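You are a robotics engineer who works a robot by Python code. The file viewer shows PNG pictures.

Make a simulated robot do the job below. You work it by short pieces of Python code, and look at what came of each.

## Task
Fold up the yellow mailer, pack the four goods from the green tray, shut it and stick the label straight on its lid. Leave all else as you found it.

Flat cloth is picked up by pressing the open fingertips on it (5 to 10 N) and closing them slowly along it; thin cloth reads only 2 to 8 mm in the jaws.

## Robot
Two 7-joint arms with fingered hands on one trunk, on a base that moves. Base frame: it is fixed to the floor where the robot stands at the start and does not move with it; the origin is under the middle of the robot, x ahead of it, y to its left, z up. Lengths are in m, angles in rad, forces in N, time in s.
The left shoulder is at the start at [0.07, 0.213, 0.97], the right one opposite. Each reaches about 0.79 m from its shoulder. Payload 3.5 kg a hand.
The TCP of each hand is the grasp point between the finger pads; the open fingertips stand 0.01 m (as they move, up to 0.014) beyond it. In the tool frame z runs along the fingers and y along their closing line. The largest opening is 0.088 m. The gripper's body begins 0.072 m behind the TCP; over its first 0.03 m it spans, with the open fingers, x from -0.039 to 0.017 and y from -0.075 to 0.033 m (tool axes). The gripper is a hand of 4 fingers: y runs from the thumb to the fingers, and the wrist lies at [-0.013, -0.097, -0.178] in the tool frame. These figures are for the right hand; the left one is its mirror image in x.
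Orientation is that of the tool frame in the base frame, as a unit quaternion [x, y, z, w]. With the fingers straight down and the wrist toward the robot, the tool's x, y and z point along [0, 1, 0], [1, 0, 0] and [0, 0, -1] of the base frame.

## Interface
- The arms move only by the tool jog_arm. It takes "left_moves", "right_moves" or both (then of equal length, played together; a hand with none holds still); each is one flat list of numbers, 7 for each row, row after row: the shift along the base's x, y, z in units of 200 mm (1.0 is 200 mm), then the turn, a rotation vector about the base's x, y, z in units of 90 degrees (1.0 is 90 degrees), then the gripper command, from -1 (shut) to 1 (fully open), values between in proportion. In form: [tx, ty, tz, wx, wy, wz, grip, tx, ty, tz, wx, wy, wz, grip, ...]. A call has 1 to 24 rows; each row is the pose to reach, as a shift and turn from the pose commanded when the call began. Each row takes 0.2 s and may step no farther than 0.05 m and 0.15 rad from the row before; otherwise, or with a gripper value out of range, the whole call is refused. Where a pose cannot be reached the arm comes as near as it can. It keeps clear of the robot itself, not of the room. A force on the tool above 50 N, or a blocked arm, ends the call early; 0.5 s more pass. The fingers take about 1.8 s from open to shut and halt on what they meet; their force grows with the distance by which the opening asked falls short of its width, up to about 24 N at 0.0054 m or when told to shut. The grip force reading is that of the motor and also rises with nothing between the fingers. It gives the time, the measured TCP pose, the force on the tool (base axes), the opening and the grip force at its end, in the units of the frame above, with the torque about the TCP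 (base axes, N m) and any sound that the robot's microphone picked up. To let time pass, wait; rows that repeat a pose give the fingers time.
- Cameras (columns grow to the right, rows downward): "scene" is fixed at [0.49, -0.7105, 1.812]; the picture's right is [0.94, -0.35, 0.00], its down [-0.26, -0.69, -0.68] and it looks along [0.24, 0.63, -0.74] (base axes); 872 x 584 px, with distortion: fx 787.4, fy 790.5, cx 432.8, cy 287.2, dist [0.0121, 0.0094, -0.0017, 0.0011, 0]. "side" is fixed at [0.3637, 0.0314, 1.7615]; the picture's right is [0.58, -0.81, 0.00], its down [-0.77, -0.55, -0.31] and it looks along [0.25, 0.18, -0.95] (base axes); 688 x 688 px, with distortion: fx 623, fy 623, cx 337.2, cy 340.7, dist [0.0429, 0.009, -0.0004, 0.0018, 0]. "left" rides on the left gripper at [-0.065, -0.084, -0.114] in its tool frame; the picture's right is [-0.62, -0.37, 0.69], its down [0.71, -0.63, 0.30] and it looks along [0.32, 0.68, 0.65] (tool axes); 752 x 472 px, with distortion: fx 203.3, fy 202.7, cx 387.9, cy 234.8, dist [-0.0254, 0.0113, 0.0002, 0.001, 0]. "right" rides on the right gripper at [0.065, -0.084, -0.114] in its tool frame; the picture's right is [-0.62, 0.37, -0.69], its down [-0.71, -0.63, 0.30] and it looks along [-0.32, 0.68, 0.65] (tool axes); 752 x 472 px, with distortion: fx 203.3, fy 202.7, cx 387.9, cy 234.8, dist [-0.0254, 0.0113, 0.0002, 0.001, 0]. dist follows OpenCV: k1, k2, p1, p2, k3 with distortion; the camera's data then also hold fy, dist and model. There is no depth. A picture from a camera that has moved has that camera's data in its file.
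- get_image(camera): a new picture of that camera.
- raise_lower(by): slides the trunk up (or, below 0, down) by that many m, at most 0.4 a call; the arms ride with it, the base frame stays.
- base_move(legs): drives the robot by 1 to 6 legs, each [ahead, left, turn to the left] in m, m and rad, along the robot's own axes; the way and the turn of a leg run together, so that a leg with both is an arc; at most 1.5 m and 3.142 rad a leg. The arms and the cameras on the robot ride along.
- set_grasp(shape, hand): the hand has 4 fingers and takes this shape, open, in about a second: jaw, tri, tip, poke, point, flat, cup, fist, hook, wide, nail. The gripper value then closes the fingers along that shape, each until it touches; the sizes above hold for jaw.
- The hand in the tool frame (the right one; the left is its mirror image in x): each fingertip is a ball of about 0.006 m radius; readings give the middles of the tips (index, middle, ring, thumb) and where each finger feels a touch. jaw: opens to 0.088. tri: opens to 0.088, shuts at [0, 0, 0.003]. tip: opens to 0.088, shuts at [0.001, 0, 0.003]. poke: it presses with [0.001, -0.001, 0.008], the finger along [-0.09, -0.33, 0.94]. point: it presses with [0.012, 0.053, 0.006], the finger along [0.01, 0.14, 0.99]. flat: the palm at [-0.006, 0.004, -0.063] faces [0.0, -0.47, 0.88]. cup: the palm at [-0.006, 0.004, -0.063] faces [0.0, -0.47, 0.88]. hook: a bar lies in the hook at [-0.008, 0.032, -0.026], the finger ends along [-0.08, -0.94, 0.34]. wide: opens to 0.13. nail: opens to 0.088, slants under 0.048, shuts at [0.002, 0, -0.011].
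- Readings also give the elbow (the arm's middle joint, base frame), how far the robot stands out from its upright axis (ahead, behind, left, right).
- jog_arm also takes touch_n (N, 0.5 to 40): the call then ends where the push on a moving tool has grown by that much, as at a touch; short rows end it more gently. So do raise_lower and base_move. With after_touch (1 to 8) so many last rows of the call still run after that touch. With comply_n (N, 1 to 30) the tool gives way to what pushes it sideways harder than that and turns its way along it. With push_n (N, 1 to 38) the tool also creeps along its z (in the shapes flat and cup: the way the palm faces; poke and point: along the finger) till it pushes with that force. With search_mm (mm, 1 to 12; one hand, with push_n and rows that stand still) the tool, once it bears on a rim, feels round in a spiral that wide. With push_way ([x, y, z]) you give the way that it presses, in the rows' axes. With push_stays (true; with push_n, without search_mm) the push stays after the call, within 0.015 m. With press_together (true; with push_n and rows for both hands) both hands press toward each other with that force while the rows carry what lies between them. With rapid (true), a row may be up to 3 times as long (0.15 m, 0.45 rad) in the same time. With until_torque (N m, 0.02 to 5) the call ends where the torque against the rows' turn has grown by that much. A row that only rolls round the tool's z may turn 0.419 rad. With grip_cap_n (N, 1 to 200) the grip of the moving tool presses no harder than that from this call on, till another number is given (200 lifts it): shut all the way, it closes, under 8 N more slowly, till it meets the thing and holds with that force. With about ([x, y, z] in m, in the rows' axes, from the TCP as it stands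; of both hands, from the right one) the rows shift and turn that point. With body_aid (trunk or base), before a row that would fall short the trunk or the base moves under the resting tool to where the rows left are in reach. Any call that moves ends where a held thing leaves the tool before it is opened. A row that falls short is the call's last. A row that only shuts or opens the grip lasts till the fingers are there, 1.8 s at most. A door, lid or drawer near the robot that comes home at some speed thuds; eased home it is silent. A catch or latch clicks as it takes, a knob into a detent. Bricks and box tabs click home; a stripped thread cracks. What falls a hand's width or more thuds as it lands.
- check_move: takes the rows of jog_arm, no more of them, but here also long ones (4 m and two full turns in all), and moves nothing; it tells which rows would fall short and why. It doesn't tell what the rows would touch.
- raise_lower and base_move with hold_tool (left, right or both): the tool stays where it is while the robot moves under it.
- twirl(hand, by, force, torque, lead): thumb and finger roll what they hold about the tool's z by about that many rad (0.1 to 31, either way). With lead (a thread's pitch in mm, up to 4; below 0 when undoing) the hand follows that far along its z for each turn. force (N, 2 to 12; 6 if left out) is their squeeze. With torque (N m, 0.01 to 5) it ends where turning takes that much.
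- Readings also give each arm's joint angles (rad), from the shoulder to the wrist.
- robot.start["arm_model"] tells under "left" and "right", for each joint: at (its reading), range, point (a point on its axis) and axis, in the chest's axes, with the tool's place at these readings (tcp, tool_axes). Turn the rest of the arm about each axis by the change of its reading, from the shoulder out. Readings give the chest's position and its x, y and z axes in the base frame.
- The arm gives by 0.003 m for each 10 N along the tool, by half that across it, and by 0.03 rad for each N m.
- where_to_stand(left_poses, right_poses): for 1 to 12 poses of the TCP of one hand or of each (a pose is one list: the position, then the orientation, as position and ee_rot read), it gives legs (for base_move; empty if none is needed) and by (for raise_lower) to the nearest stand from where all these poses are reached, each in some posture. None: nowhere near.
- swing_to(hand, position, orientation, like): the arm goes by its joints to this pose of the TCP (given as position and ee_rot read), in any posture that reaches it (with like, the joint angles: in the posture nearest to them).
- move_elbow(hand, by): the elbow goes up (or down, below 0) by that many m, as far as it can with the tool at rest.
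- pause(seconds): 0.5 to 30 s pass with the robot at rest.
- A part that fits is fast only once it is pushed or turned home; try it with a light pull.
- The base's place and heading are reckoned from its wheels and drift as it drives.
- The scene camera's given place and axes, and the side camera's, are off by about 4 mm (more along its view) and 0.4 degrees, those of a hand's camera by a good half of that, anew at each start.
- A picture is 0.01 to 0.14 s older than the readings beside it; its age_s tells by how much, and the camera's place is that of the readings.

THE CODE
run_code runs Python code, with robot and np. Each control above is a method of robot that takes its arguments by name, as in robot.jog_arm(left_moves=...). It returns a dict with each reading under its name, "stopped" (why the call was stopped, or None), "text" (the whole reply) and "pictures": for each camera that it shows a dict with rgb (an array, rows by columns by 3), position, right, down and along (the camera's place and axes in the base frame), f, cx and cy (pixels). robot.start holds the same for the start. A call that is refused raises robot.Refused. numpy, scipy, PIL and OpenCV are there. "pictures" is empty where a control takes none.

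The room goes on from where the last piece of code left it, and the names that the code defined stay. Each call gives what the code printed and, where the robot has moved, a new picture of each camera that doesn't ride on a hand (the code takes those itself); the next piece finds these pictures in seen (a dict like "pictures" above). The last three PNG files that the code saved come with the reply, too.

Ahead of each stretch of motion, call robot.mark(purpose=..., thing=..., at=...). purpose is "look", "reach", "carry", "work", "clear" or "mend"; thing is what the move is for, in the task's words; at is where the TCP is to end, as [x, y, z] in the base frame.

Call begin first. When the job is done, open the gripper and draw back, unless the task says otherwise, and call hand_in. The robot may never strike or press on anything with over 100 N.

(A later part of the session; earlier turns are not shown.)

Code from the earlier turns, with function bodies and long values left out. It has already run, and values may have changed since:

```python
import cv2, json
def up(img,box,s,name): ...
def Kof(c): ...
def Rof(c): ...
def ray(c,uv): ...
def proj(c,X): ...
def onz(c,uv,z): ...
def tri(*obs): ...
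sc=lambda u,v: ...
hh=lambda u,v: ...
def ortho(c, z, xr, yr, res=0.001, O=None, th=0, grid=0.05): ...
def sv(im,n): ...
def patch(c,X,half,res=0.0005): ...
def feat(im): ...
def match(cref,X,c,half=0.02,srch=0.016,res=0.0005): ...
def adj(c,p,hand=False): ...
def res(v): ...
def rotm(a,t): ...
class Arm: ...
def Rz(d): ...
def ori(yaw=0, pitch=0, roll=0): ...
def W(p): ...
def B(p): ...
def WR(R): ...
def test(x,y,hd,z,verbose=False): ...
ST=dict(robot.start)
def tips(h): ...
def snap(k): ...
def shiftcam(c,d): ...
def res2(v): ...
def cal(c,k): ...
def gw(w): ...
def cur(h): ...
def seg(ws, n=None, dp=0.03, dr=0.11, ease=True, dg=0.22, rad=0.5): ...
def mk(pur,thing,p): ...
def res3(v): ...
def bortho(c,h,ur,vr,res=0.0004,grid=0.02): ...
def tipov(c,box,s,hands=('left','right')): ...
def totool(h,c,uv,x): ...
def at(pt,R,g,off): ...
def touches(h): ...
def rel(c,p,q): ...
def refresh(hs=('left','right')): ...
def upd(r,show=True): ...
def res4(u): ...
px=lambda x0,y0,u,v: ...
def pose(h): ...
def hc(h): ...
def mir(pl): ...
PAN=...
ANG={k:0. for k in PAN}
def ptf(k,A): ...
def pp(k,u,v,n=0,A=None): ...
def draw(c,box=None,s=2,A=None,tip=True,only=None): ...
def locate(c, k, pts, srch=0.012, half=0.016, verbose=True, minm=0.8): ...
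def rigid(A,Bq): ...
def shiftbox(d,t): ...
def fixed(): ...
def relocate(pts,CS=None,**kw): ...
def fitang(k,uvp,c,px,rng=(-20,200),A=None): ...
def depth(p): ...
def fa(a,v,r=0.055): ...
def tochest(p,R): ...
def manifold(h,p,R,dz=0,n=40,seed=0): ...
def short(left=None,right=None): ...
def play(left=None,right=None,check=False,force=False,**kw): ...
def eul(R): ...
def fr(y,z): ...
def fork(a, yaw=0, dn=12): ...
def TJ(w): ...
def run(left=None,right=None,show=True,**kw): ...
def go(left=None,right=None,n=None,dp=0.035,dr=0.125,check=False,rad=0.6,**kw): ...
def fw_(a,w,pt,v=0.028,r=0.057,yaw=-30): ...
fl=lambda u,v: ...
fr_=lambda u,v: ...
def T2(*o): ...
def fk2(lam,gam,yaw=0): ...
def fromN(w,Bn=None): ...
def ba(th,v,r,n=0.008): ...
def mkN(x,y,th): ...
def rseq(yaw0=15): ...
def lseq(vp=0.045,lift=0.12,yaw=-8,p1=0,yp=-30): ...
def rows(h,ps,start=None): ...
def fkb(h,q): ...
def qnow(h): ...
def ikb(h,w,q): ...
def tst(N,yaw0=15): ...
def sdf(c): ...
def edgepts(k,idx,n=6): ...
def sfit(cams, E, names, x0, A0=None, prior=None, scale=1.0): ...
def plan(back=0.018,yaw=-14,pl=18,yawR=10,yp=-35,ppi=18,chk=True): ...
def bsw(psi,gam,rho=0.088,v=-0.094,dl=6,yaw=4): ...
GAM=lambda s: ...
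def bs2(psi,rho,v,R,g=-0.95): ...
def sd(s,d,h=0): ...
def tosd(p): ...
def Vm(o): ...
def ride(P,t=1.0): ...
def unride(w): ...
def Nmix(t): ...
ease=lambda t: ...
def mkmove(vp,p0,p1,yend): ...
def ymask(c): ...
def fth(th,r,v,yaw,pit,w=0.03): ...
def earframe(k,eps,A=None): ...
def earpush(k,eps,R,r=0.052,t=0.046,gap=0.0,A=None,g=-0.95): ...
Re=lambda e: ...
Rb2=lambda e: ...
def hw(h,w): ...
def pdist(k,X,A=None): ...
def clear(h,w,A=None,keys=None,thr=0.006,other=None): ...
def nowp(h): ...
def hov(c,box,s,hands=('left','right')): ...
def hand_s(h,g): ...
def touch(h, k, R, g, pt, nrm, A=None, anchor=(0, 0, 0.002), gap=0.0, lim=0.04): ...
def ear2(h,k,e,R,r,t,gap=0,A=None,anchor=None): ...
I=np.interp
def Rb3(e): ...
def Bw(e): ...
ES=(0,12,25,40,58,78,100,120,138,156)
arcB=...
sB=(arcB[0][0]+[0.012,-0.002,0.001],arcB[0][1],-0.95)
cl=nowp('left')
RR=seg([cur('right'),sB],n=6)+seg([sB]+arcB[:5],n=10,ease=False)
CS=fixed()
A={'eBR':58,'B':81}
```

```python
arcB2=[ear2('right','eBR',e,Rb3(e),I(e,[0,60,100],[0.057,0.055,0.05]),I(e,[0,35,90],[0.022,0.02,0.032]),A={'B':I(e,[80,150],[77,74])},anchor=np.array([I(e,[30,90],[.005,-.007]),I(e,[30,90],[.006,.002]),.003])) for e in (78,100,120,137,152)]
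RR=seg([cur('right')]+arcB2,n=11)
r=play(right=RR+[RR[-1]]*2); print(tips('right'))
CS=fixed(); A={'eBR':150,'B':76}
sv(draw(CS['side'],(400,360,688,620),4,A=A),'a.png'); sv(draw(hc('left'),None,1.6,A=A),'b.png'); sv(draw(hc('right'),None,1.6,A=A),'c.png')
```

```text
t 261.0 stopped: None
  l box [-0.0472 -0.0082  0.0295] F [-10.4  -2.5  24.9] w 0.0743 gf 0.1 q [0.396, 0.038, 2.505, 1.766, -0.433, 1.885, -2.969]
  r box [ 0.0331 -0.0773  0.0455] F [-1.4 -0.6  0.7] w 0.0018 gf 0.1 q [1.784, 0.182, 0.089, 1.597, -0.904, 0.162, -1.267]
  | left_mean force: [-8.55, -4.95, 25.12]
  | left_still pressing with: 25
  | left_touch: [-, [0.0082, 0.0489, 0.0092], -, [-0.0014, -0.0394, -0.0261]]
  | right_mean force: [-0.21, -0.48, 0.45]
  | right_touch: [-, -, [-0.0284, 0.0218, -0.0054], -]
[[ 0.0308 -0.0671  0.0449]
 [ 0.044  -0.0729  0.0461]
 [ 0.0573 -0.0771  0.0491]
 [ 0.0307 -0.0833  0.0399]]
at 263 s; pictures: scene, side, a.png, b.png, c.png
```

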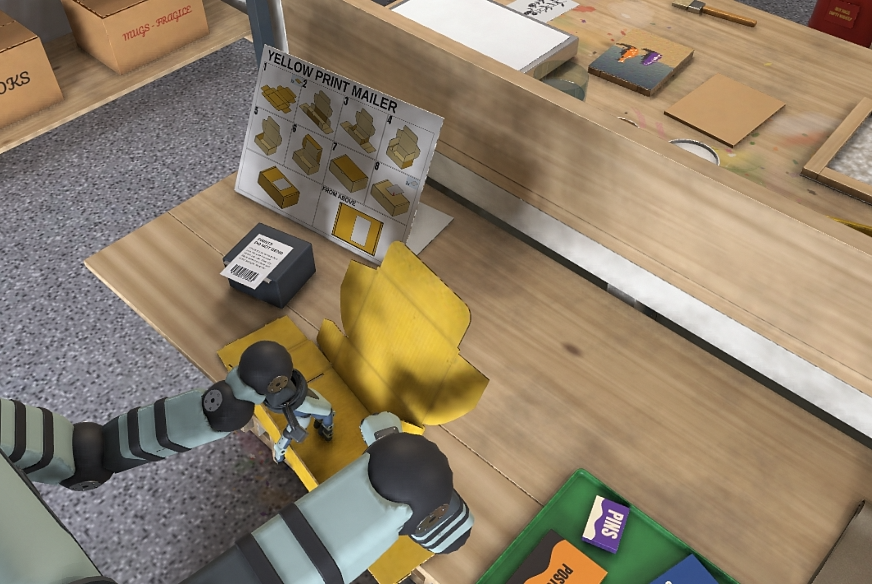

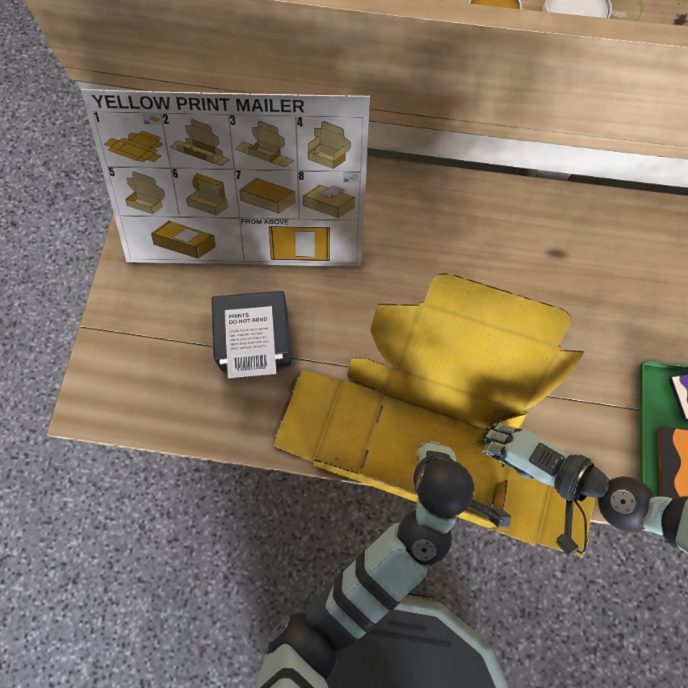

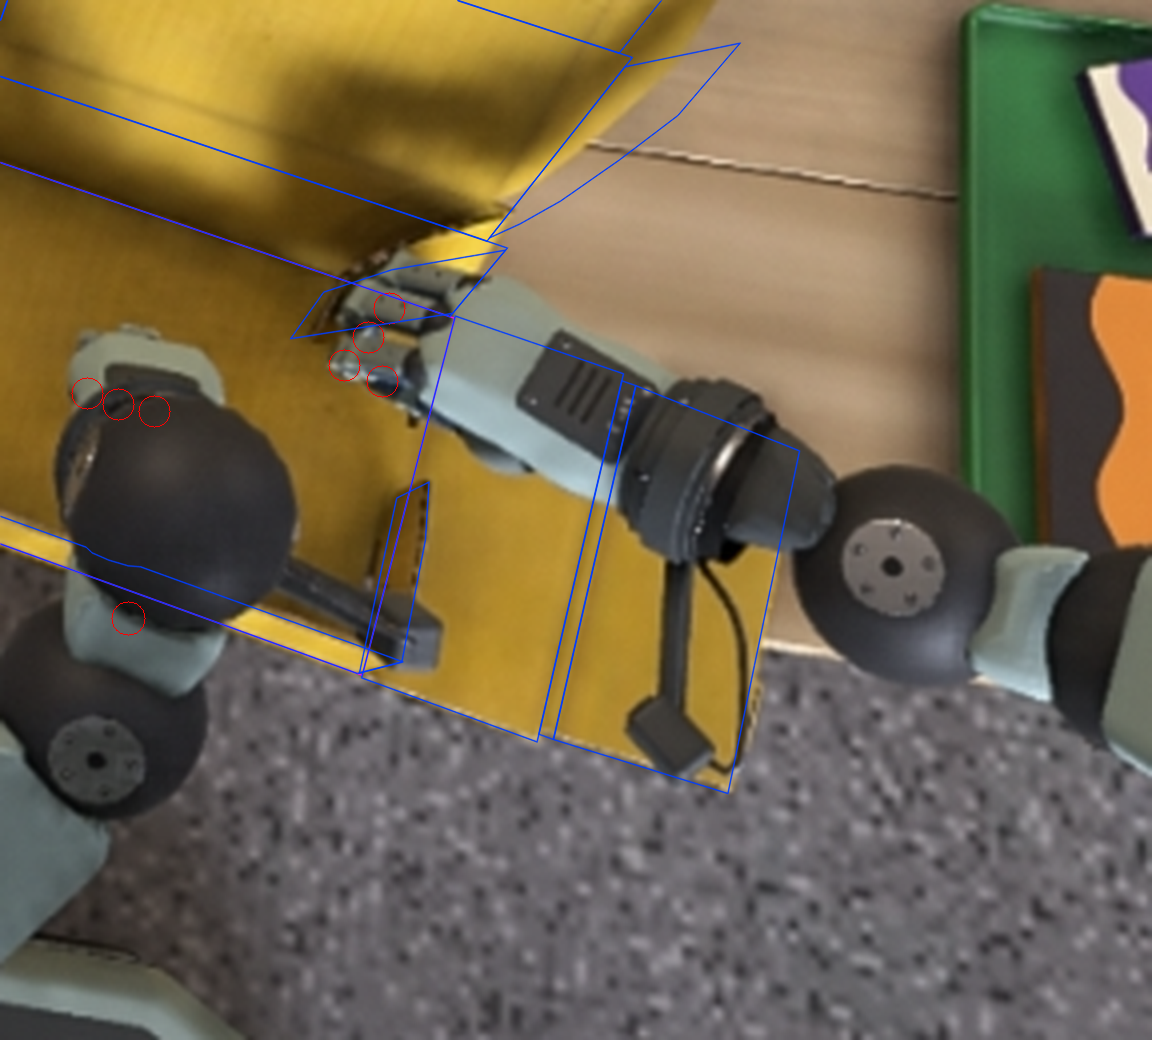

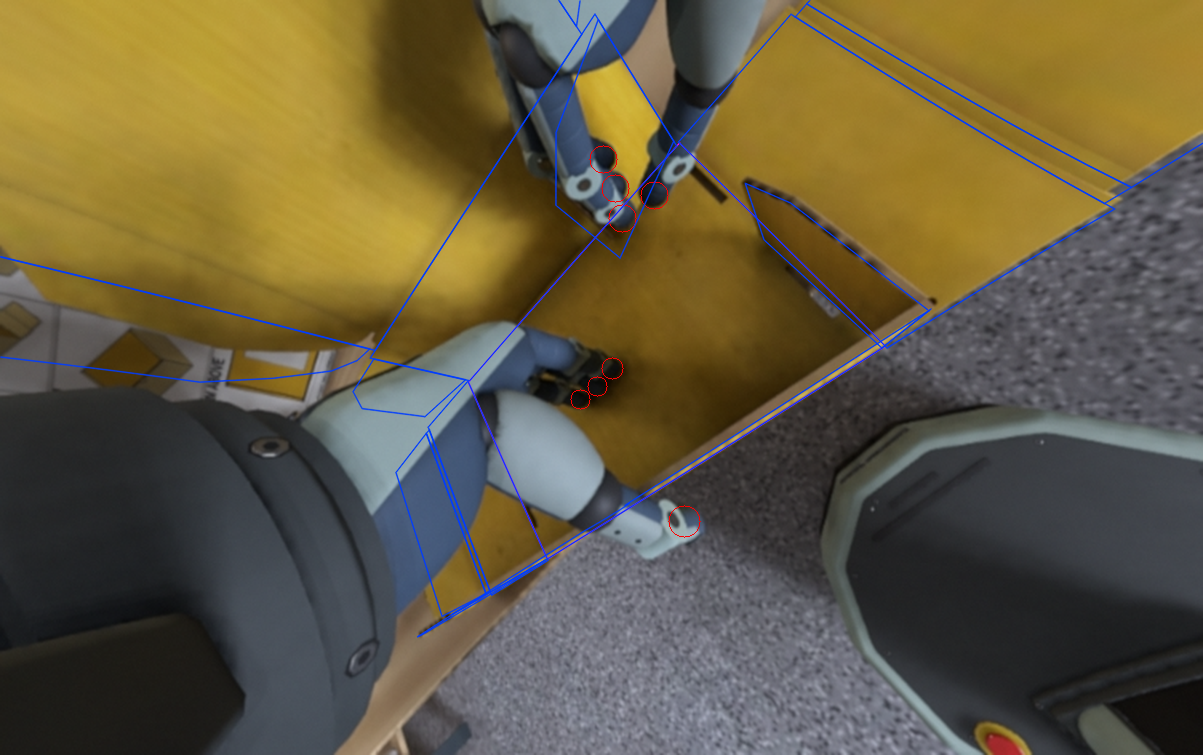

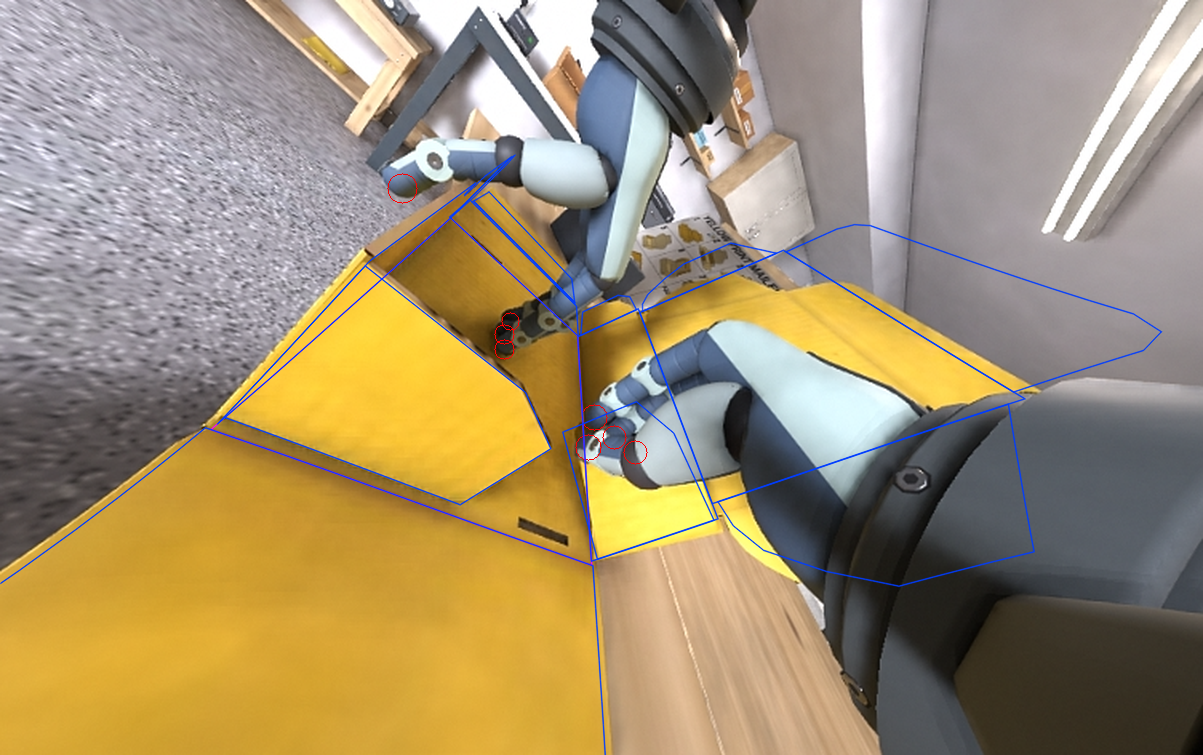

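```python
ANG.update(eBR=83,B=76,F=87.5,eFR=91)
def WA(side,phi,al,al2=None): return {'o'+side:phi,'t'+side:al,'i'+side:al if al2 is None else al2}
def wingpt(side,A,u,r):
    R,t=ptf('i'+side,{**ANG,**A}); sg=1 if side=='L' else -1
    return R@np.array([u,sg*(0.1872+r),0])+t,-R[:,2]
def lift_pose(h,phi,al,u,r,yaw,pit,w,gap=0):
    side='R' if h=='right' else 'L'; m=1 if h=='right' else -1; A=WA(side,phi,al); pt,nn=wingpt(side,A,u,r)
    return touch(h,'i'+side,ori(m*yaw,pit),gw(w),pt,nn,A,(-0.009*m,w/2+.006,.003),gap),A
def roll_pose(h,beta,u,r,ht,gap=0.0015,phi=90,yaw=90):
    side='R' if h=='right' else 'L'; m=1 if h=='right' else -1; A=WA(side,phi,beta/2); pt,nn=wingpt(side,A,u,r); pf=pt+nn*0.0075
    pt_=np.array([pf[0]-0.009,-m*(0.113+0.007+gap),ht]); d=pf-pt_; L=np.hypot(d[1],d[2]); pit=np.degrees(np.arctan2(d[2],abs(d[1]))); w=max(0,L-0.0125)
    return at(pt_,ori(m*yaw,pit),gw(w),TJ(w)),A
S1=[(0,0,-.046,.044,60,72,.088),(12,5,-.046,.044,60,72,.088),(28,10,-.046,.044,62,72,.088),(45,14,-.044,.044,67,71,.084),(62,17,-.034,.043,74,68,.074),(78,19,-.014,.042,82,65,.064)]
S2=[(42,.008,.042,.050),(65,.012,.042,.050),(90,.012,.042,.047),(112,.012,.042,.043),(132,.012,.042,.039),(150,.012,.042,.034),(166,.012,.042,.031)]
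P1=[lift_pose('right',*s) for s in S1]; P2=[roll_pose('right',*s) for s in S2]
cl=nowp('left'); cl=(cl[0]+[-0.004,0,0],cl[1],cl[2])
for (w,A),s in zip(P1+P2,S1+S2): print(s[0],w[0],eul(w[1]),round((w[2]+1)*.044,3),clear('right',w,A,thr=0.006,other=cl),'L:',clear('left',cl,A,keys=['iR'],thr=0.015))
cr=cur('right'); w0=P1[0][0]; bk=-w0[1][:,2]*[1,1,0]
TR=[cr,(np.array([0.024,-0.115,0.052]),ori(76,28),-0.9),(np.array([-0.005,-0.19,0.075]),ori(72,38),-0.3),(np.array([-0.07,-0.28,0.06]),ori(64,56),0.6),(w0[0]+bk*0.055+[0,0,0.045],ori(60,70),1),(w0[0]+bk*0.04+[0,0,-0.006],w0[1],1),(w0[0]+[0,0,-0.005],w0[1],1)]
RR=seg(TR,dp=0.035,dr=0.125)
print(len(RR),[(i,c) for i,w in enumerate(RR) for c in [clear('right',w,thr=0.008,other=cl)] if c])
print(short(right=TR[1:]+[p[0] for p in P1+P2]))
```

```text
0 [-0.0629 -0.2426 -0.0625] [60. 72.  0.] 0.088 ['iR:mpip 0'] L: ['bench:itip 4']
12 [-0.0629 -0.2414 -0.0225] [60. 72.  0.] 0.088 ['iR:mdip -0'] L: ['bench:itip 4']
28 [-0.0625 -0.2283  0.015 ] [62. 72. -0.] 0.088 ['iR:itip -0'] L: ['bench:itip 4']
45 [-0.0595 -0.2024  0.0489] [67. 71.  0.] 0.084 ['iR:itip -0'] L: ['bench:itip 4']
62 [-0.0479 -0.168   0.073 ] [74. 68.  0.] 0.074 ['iR:itip 0'] L: ['bench:itip 4']
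78 [-0.0255 -0.1328  0.0831] [82. 65. -0.] 0.064 ['iR:itip -0'] L: ['bench:itip 4']
42 [-0.001  -0.1061  0.0822] [90.  61.2  0. ] 0.058 ['eFR:ttip 6', 'oR:ttip 2', 'iR:itip -1'] L: ['bench:itip 4']
65 [ 0.003  -0.099   0.0764] [90.  46.4  0. ] 0.056 ['eBR:ttip 4', 'oR:ttip 2', 'iR:itip -1'] L: ['bench:itip 4']
90 [ 0.003  -0.0946  0.0663] [90.  32.2  0. ] 0.053 ['eBR:ttip 3', 'oR:ttip 2', 'iR:itip -1'] L: ['bench:itip 4']
112 [ 0.003  -0.094   0.0559] [90.  21.3  0. ] 0.048 ['eBR:ttip 2', 'oR:ttip 2', 'iR:itip -1'] L: ['bench:itip 4']
132 [ 0.003  -0.0962  0.0466] [90.  12.4  0. ] 0.04 ['eBR:ttip 1', 'oR:ttip 2', 'iR:itip -0'] L: ['bench:itip 4']
150 [ 0.003  -0.1002  0.0386] [90.  7.  0.] 0.03 ['eBR:ttip -0', 'oR:ttip 2', 'iR:itip -0'] L: ['bench:itip 4']
166 [ 0.003  -0.105   0.0336] [90.  2.  0.] 0.02 ['eBR:ttip -1', 'oR:ttip 2', 'iR:mtip -0'] L: ['bench:itip 4']
17 [(0, ['eBR:tpr -8']), (1, ['eBR:ttip -6']), (2, ['eBR:itip -6']), (13, ['iR:itip 7']), (16, ['iR:mpip 5'])]
None
at 266 s; pictures: scene, side
```

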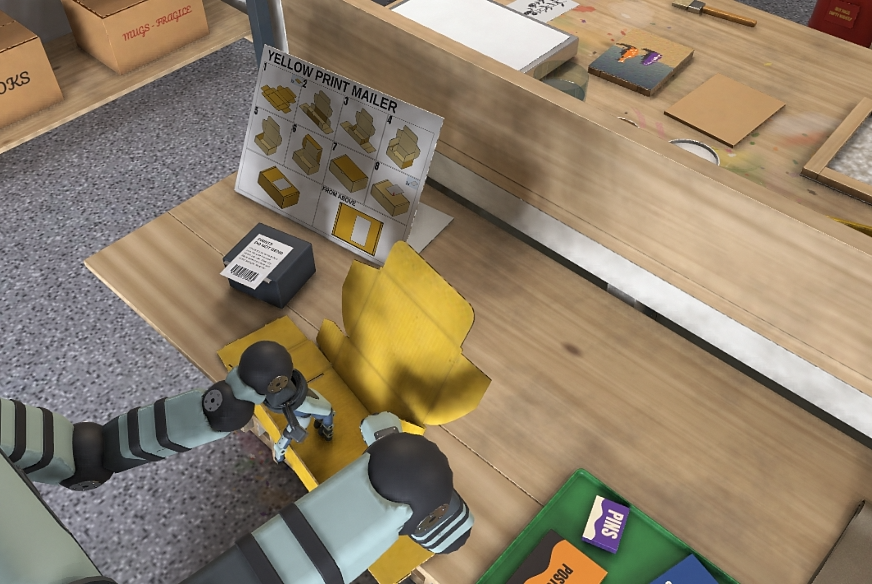

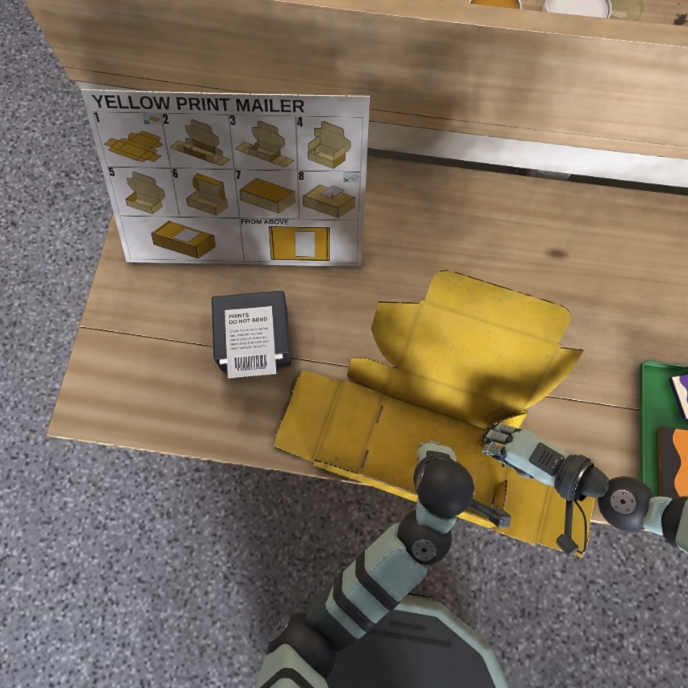

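```python
mk('reach','right side wall of the mailer',TR[-1][0])
r=play(right=RR); print(tips('right'))
CS=fixed()
E8=edgepts('iL',[0,1,2],5)+edgepts('iR',[0,1,2],5)+edgepts('oL',[2],3)+edgepts('oR',[0,2],3)+edgepts('tuck',[0,3,6])+edgepts('eBL',[2,3],3)+edgepts('dL',[2,3,4,5],3)+edgepts('dR',[3,4,5],3)
x,_=sfit([CS['side'],CS['scene']],E8,['x','y','yaw','B','lid','dR'],[0,0,0,73,0,-40])
ANG.update(B=x[3],lid=x[4],dR=x[5])
sv(draw(CS['side'],(400,360,688,620),4),'a.png'); sv(draw(hc('left'),None,1.6),'b.png'); sv(draw(hc('right'),None,1.6),'c.png')
```

```text
t 270.9 stopped: None
  l box [-0.0469 -0.0072  0.0302] F [-8.3 -0.9 24.7] w 0.0743 gf 0.0 q [0.393, 0.04, 2.505, 1.765, -0.435, 1.873, -2.969]
  r box [-0.0622 -0.2432 -0.0683] F [ 0.1 -0.4  0.5] w 0.0794 gf 0.0 q [0.101, 0.419, 2.211, 0.654, -1.164, -1.36, -1.703]
  | left_still pressing with: 25
  | left_touch: [-, [0.0077, 0.0488, 0.0089], -, [-0.0011, -0.0386, -0.0268]]
[[-0.0581 -0.2258 -0.0215]
 [-0.0454 -0.232  -0.0219]
 [-0.035  -0.2413 -0.0207]
 [-0.0691 -0.256  -0.1164]]
{'x': 0.6, 'y': 0.4, 'yaw': 0.1, 'B': 60.8, 'lid': -1.3, 'dR': -43.2} inl 0.79
at 273 s; pictures: scene, side, a.png, b.png, c.png
```

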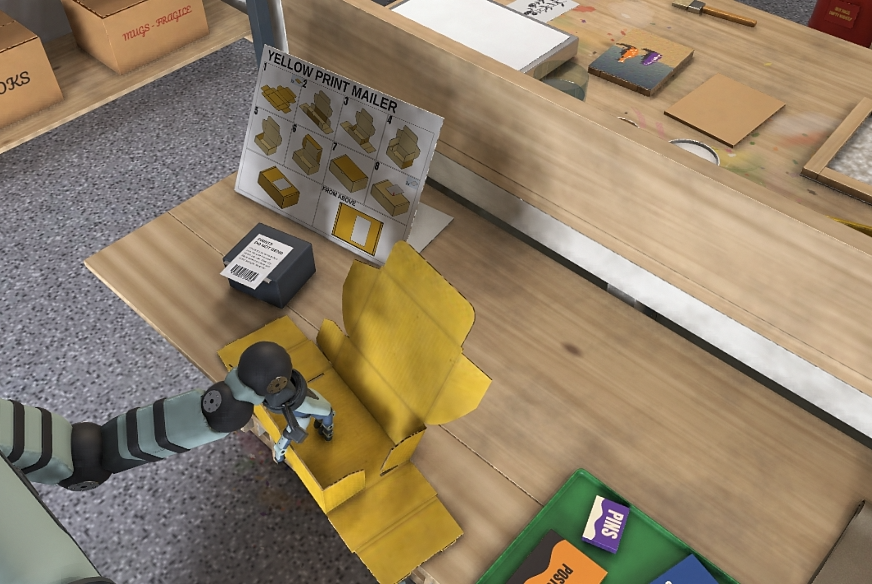

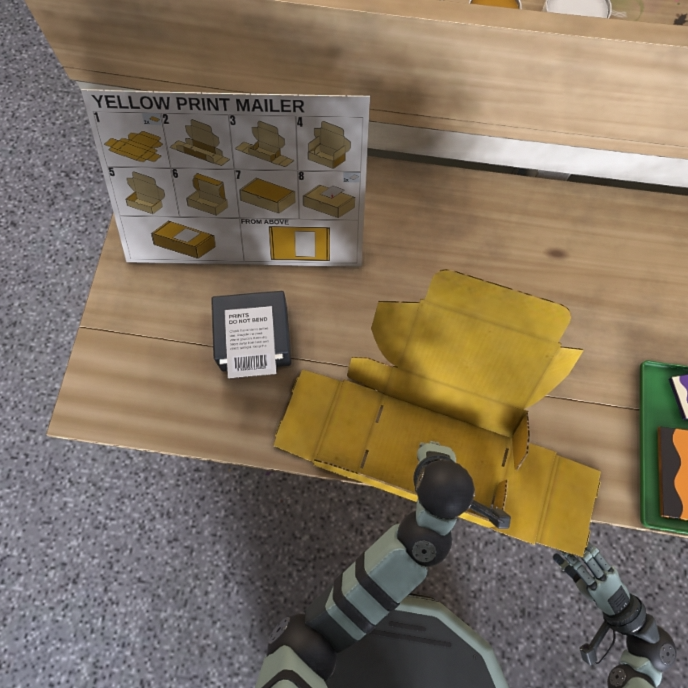

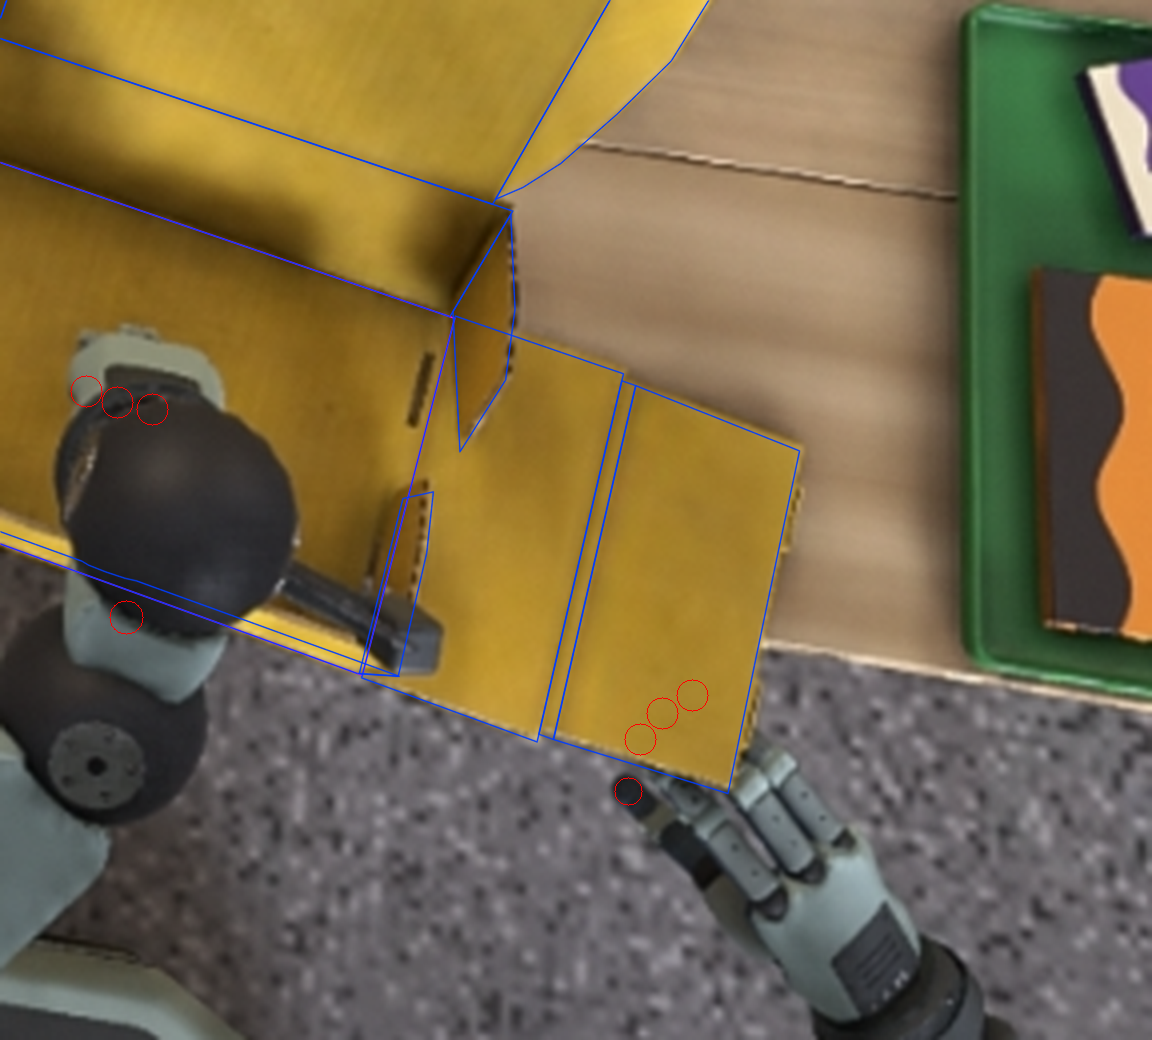

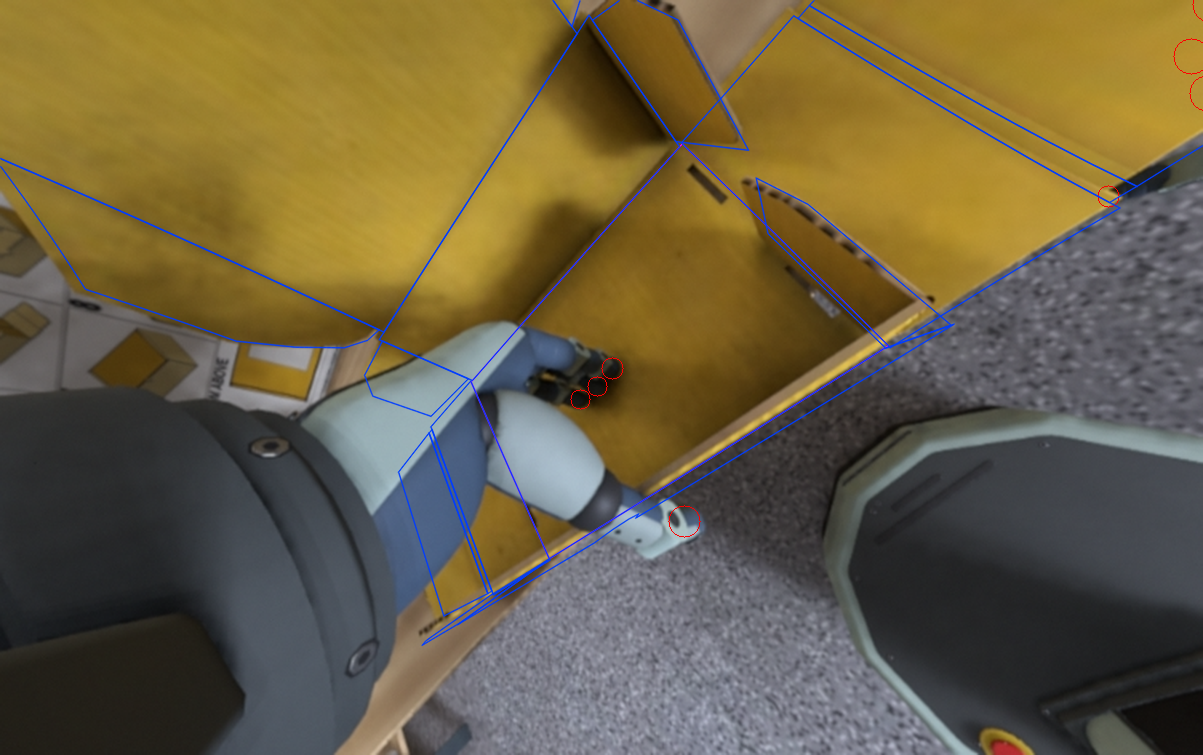

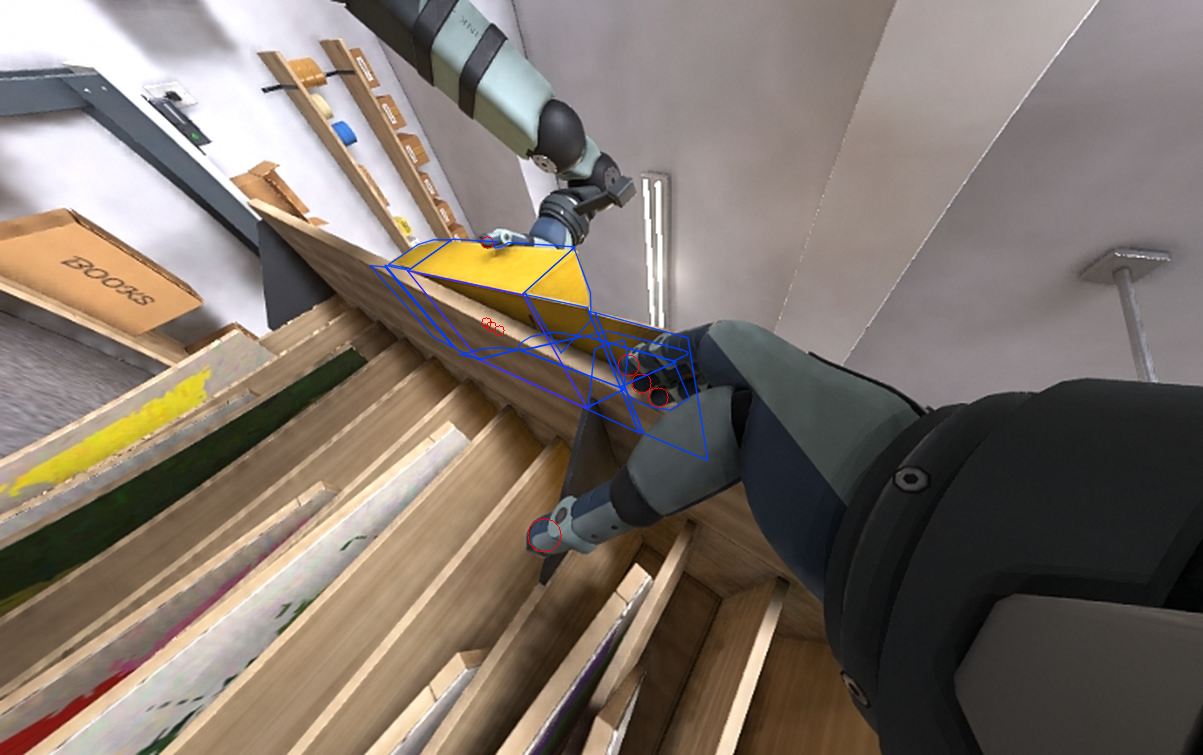

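```python
import inspect
import dis
cs=fixed()
print(type(cs), (cs.keys() if isinstance(cs,dict) else len(cs)))
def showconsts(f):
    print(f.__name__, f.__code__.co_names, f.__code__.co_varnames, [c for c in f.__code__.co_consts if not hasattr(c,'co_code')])
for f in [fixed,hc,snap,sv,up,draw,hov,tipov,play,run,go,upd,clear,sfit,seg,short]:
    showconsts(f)
```

```text
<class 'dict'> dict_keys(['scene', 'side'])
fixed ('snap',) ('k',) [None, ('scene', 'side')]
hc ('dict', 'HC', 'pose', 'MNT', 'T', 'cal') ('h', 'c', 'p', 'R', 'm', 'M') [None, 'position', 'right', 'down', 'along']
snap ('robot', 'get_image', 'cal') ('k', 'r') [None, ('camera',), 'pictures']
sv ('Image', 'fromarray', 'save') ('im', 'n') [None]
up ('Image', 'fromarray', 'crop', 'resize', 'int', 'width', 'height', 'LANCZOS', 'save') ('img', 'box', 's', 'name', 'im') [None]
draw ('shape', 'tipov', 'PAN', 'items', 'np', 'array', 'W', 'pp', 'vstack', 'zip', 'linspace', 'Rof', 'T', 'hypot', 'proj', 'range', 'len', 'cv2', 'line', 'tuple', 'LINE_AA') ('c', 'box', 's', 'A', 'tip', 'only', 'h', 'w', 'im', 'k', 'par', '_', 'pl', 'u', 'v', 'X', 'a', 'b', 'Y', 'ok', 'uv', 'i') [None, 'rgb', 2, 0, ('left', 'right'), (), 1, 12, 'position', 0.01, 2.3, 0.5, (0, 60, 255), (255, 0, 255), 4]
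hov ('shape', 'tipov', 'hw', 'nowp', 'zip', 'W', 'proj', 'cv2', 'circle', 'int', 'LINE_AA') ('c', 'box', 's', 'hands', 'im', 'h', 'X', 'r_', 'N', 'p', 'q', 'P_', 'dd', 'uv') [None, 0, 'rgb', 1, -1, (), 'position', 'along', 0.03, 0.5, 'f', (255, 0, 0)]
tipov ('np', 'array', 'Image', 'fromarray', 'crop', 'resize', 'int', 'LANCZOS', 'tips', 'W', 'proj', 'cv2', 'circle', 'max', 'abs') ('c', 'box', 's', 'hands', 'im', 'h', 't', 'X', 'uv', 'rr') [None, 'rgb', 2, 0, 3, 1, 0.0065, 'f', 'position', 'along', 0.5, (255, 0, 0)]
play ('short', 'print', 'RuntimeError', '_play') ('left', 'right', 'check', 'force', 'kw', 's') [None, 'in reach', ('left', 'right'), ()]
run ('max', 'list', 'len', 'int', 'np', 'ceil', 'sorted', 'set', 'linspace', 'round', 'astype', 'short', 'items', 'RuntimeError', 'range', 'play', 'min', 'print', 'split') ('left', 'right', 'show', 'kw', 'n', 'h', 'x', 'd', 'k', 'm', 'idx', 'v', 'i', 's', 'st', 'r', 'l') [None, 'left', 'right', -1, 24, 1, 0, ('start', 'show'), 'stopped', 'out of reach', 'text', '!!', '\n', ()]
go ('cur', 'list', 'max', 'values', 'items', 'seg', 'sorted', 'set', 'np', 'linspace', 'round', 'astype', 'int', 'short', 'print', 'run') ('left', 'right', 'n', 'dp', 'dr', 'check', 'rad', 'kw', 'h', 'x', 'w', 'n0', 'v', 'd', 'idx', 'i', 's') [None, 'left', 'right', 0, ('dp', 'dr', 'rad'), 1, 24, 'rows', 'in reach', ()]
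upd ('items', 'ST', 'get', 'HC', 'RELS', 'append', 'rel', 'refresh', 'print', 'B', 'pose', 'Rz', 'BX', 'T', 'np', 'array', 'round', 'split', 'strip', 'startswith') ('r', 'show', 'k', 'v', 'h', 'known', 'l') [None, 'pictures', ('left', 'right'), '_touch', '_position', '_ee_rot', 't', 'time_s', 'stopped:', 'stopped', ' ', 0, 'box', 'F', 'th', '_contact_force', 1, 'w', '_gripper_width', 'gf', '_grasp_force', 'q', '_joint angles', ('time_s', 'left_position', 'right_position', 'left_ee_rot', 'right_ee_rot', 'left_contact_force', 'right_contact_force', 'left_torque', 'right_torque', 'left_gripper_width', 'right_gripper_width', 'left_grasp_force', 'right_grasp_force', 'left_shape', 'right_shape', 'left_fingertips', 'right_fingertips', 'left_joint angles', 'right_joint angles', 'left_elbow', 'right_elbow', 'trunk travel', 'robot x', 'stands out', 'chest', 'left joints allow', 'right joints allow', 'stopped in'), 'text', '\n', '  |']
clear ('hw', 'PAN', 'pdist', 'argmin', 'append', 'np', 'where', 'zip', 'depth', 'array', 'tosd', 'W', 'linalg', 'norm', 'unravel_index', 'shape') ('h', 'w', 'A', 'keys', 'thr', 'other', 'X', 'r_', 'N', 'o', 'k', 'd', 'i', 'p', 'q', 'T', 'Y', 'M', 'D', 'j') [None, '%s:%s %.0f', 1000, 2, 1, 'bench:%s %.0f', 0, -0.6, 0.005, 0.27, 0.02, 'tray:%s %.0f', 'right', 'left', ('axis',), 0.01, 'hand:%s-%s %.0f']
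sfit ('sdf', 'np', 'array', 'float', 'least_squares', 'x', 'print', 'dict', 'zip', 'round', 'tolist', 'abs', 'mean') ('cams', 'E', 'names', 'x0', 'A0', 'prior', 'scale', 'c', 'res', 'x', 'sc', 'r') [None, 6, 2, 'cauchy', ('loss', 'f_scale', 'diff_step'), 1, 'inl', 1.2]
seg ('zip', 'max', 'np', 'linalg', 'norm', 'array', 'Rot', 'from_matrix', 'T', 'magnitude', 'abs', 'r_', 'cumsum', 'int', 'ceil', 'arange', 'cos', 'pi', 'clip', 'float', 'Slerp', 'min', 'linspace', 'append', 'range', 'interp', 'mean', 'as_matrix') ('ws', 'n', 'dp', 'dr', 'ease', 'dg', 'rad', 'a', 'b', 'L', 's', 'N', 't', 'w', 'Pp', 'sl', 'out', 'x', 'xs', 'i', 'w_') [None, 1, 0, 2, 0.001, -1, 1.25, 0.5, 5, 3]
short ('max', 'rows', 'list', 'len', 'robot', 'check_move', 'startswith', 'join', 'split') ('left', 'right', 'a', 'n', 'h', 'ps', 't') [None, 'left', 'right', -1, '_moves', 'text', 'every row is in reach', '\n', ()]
at 276 s; pictures: none, as the robot has not moved
```

```python
cs=fixed()
im=draw(cs['scene'],(250,100,650,400),2.5); sv(im,'a.png')
im=draw(cs['side'],(150,150,550,450),2.5); sv(im,'b.png')
cr=snap('right'); sv(draw(cr,None,1.4),'c.png')
```

```text
at 280 s; pictures: a.png, b.png, c.png
```

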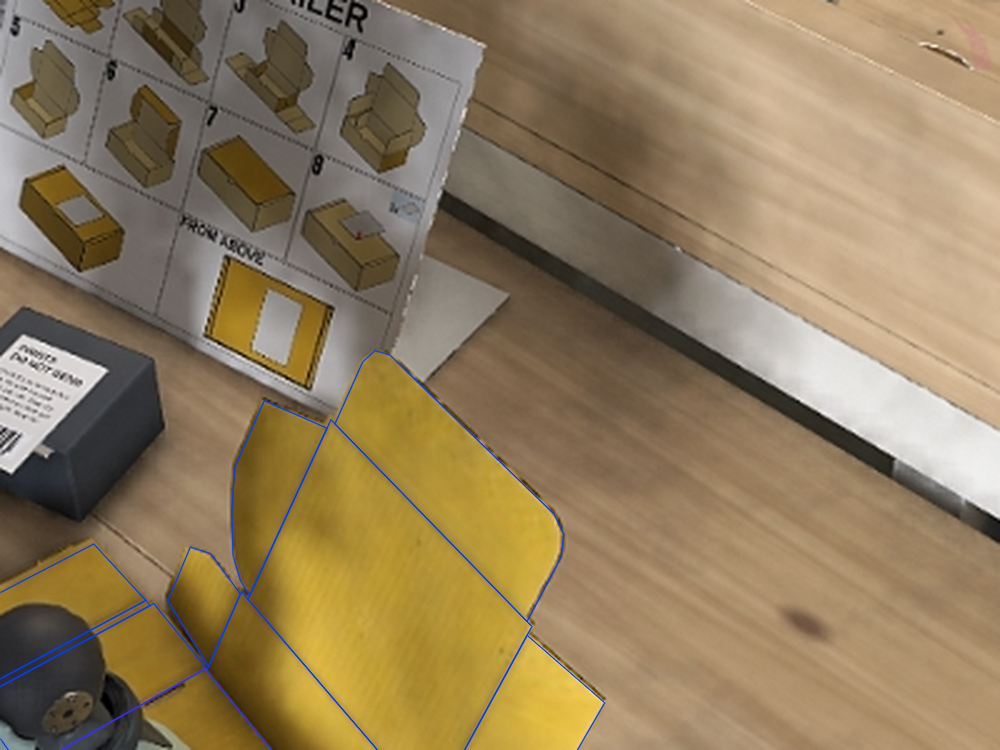

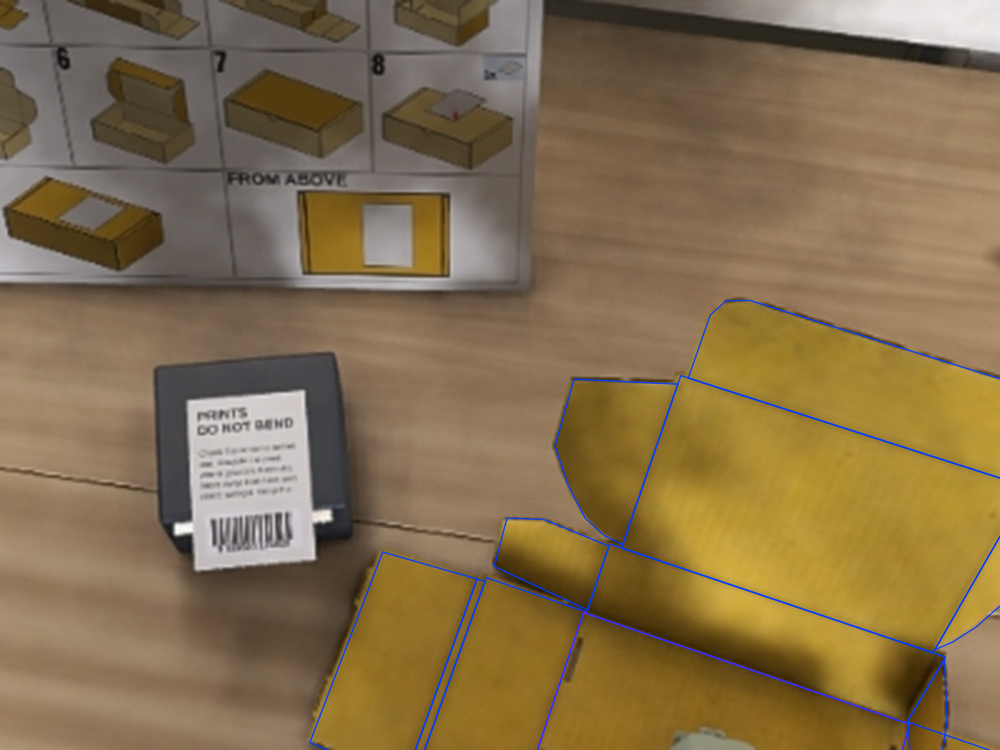

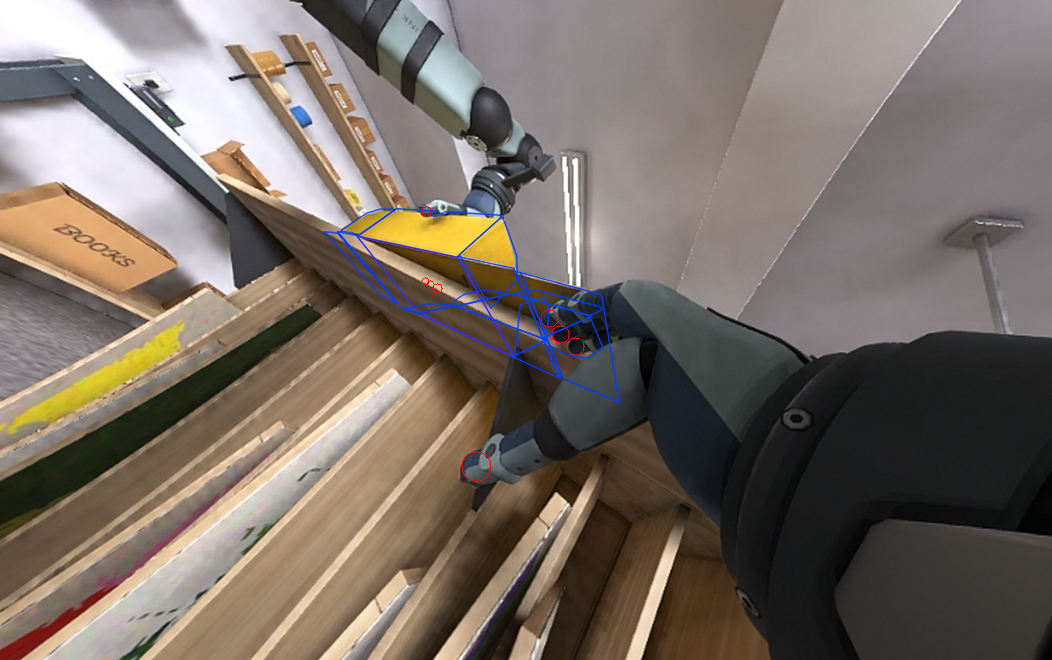

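```python
cs=fixed()
sv(draw(cs['scene'],(200,150,750,584),2.0),'a.png')
sv(draw(cs['side'],(250,230,688,600),2.3),'b.png')
cl=snap('left'); sv(draw(cl,None,1.4),'c.png')
print(PAN.keys())
for k in ['eBR','eFR','dR','B','lid','tuck','iR','tR','oR','F']:
    print(k,PAN[k])
```

```text
dict_keys(['base', 'F', 'B', 'lid', 'tuck', 'eFL', 'eBL', 'oL', 'tL', 'iL', 'dL', 'eFR', 'eBR', 'oR', 'tR', 'iR', 'dR'])
eBR ('B', (0, -0.11), (-1, 0), [(0.0775, -0.11), (0.0775, -0.18), (0.125, -0.18), (0.138, -0.156), (0.1405, -0.11)])
eFR ('F', (0, -0.11), (-1, 0), [(-0.0775, -0.11), (-0.0775, -0.18), (-0.125, -0.18), (-0.138, -0.156), (-0.1405, -0.11)])
dR ('lid', (0, -0.102), (-1, 0), [(0.1455, -0.102), (0.148, -0.115), (0.157, -0.13), (0.18, -0.147), (0.206, -0.161), (0.26, -0.161), (0.28, -0.102)])
B ('base', (0.074, 0), (0, -1), [(0.074, 0.11), (0.1425, 0.11), (0.1425, -0.11), (0.074, -0.11)])
lid ('B', (0.1425, 0), (0, -1), [(0.1425, 0.102), (0.2865, 0.102), (0.2865, -0.102), (0.1425, -0.102)])
tuck ('lid', (0.2865, 0), (0, -1), [(0.2865, 0.0975), (0.333, 0.0975), (0.345, 0.092), (0.35, 0.08), (0.35, -0.08), (0.345, -0.092), (0.333, -0.0975), (0.2865, -0.0975)])
iR ('tR', (0, -0.1872), (-1, 0), [(-0.072, -0.1872), (-0.0685, -0.254), (0.0685, -0.254), (0.072, -0.1872)])
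tR ('oR', (0, -0.1815), (-1, 0), [(-0.072, -0.1815), (-0.072, -0.1872), (0.072, -0.1872), (0.072, -0.1815)])
oR ('base', (0, -0.112), (-1, 0), [(-0.075, -0.112), (-0.075, -0.1815), (0.075, -0.1815), (0.075, -0.112)])
F ('base', (-0.074, 0), (0, 1), [(-0.074, 0.11), (-0.142, 0.11), (-0.142, 0.0105), (-0.134, 0.007), (-0.131, 0), (-0.134, -0.007), (-0.142, -0.0105), (-0.142, -0.11), (-0.074, -0.11)])
at 284 s; pictures: a.png, b.png, c.png
```

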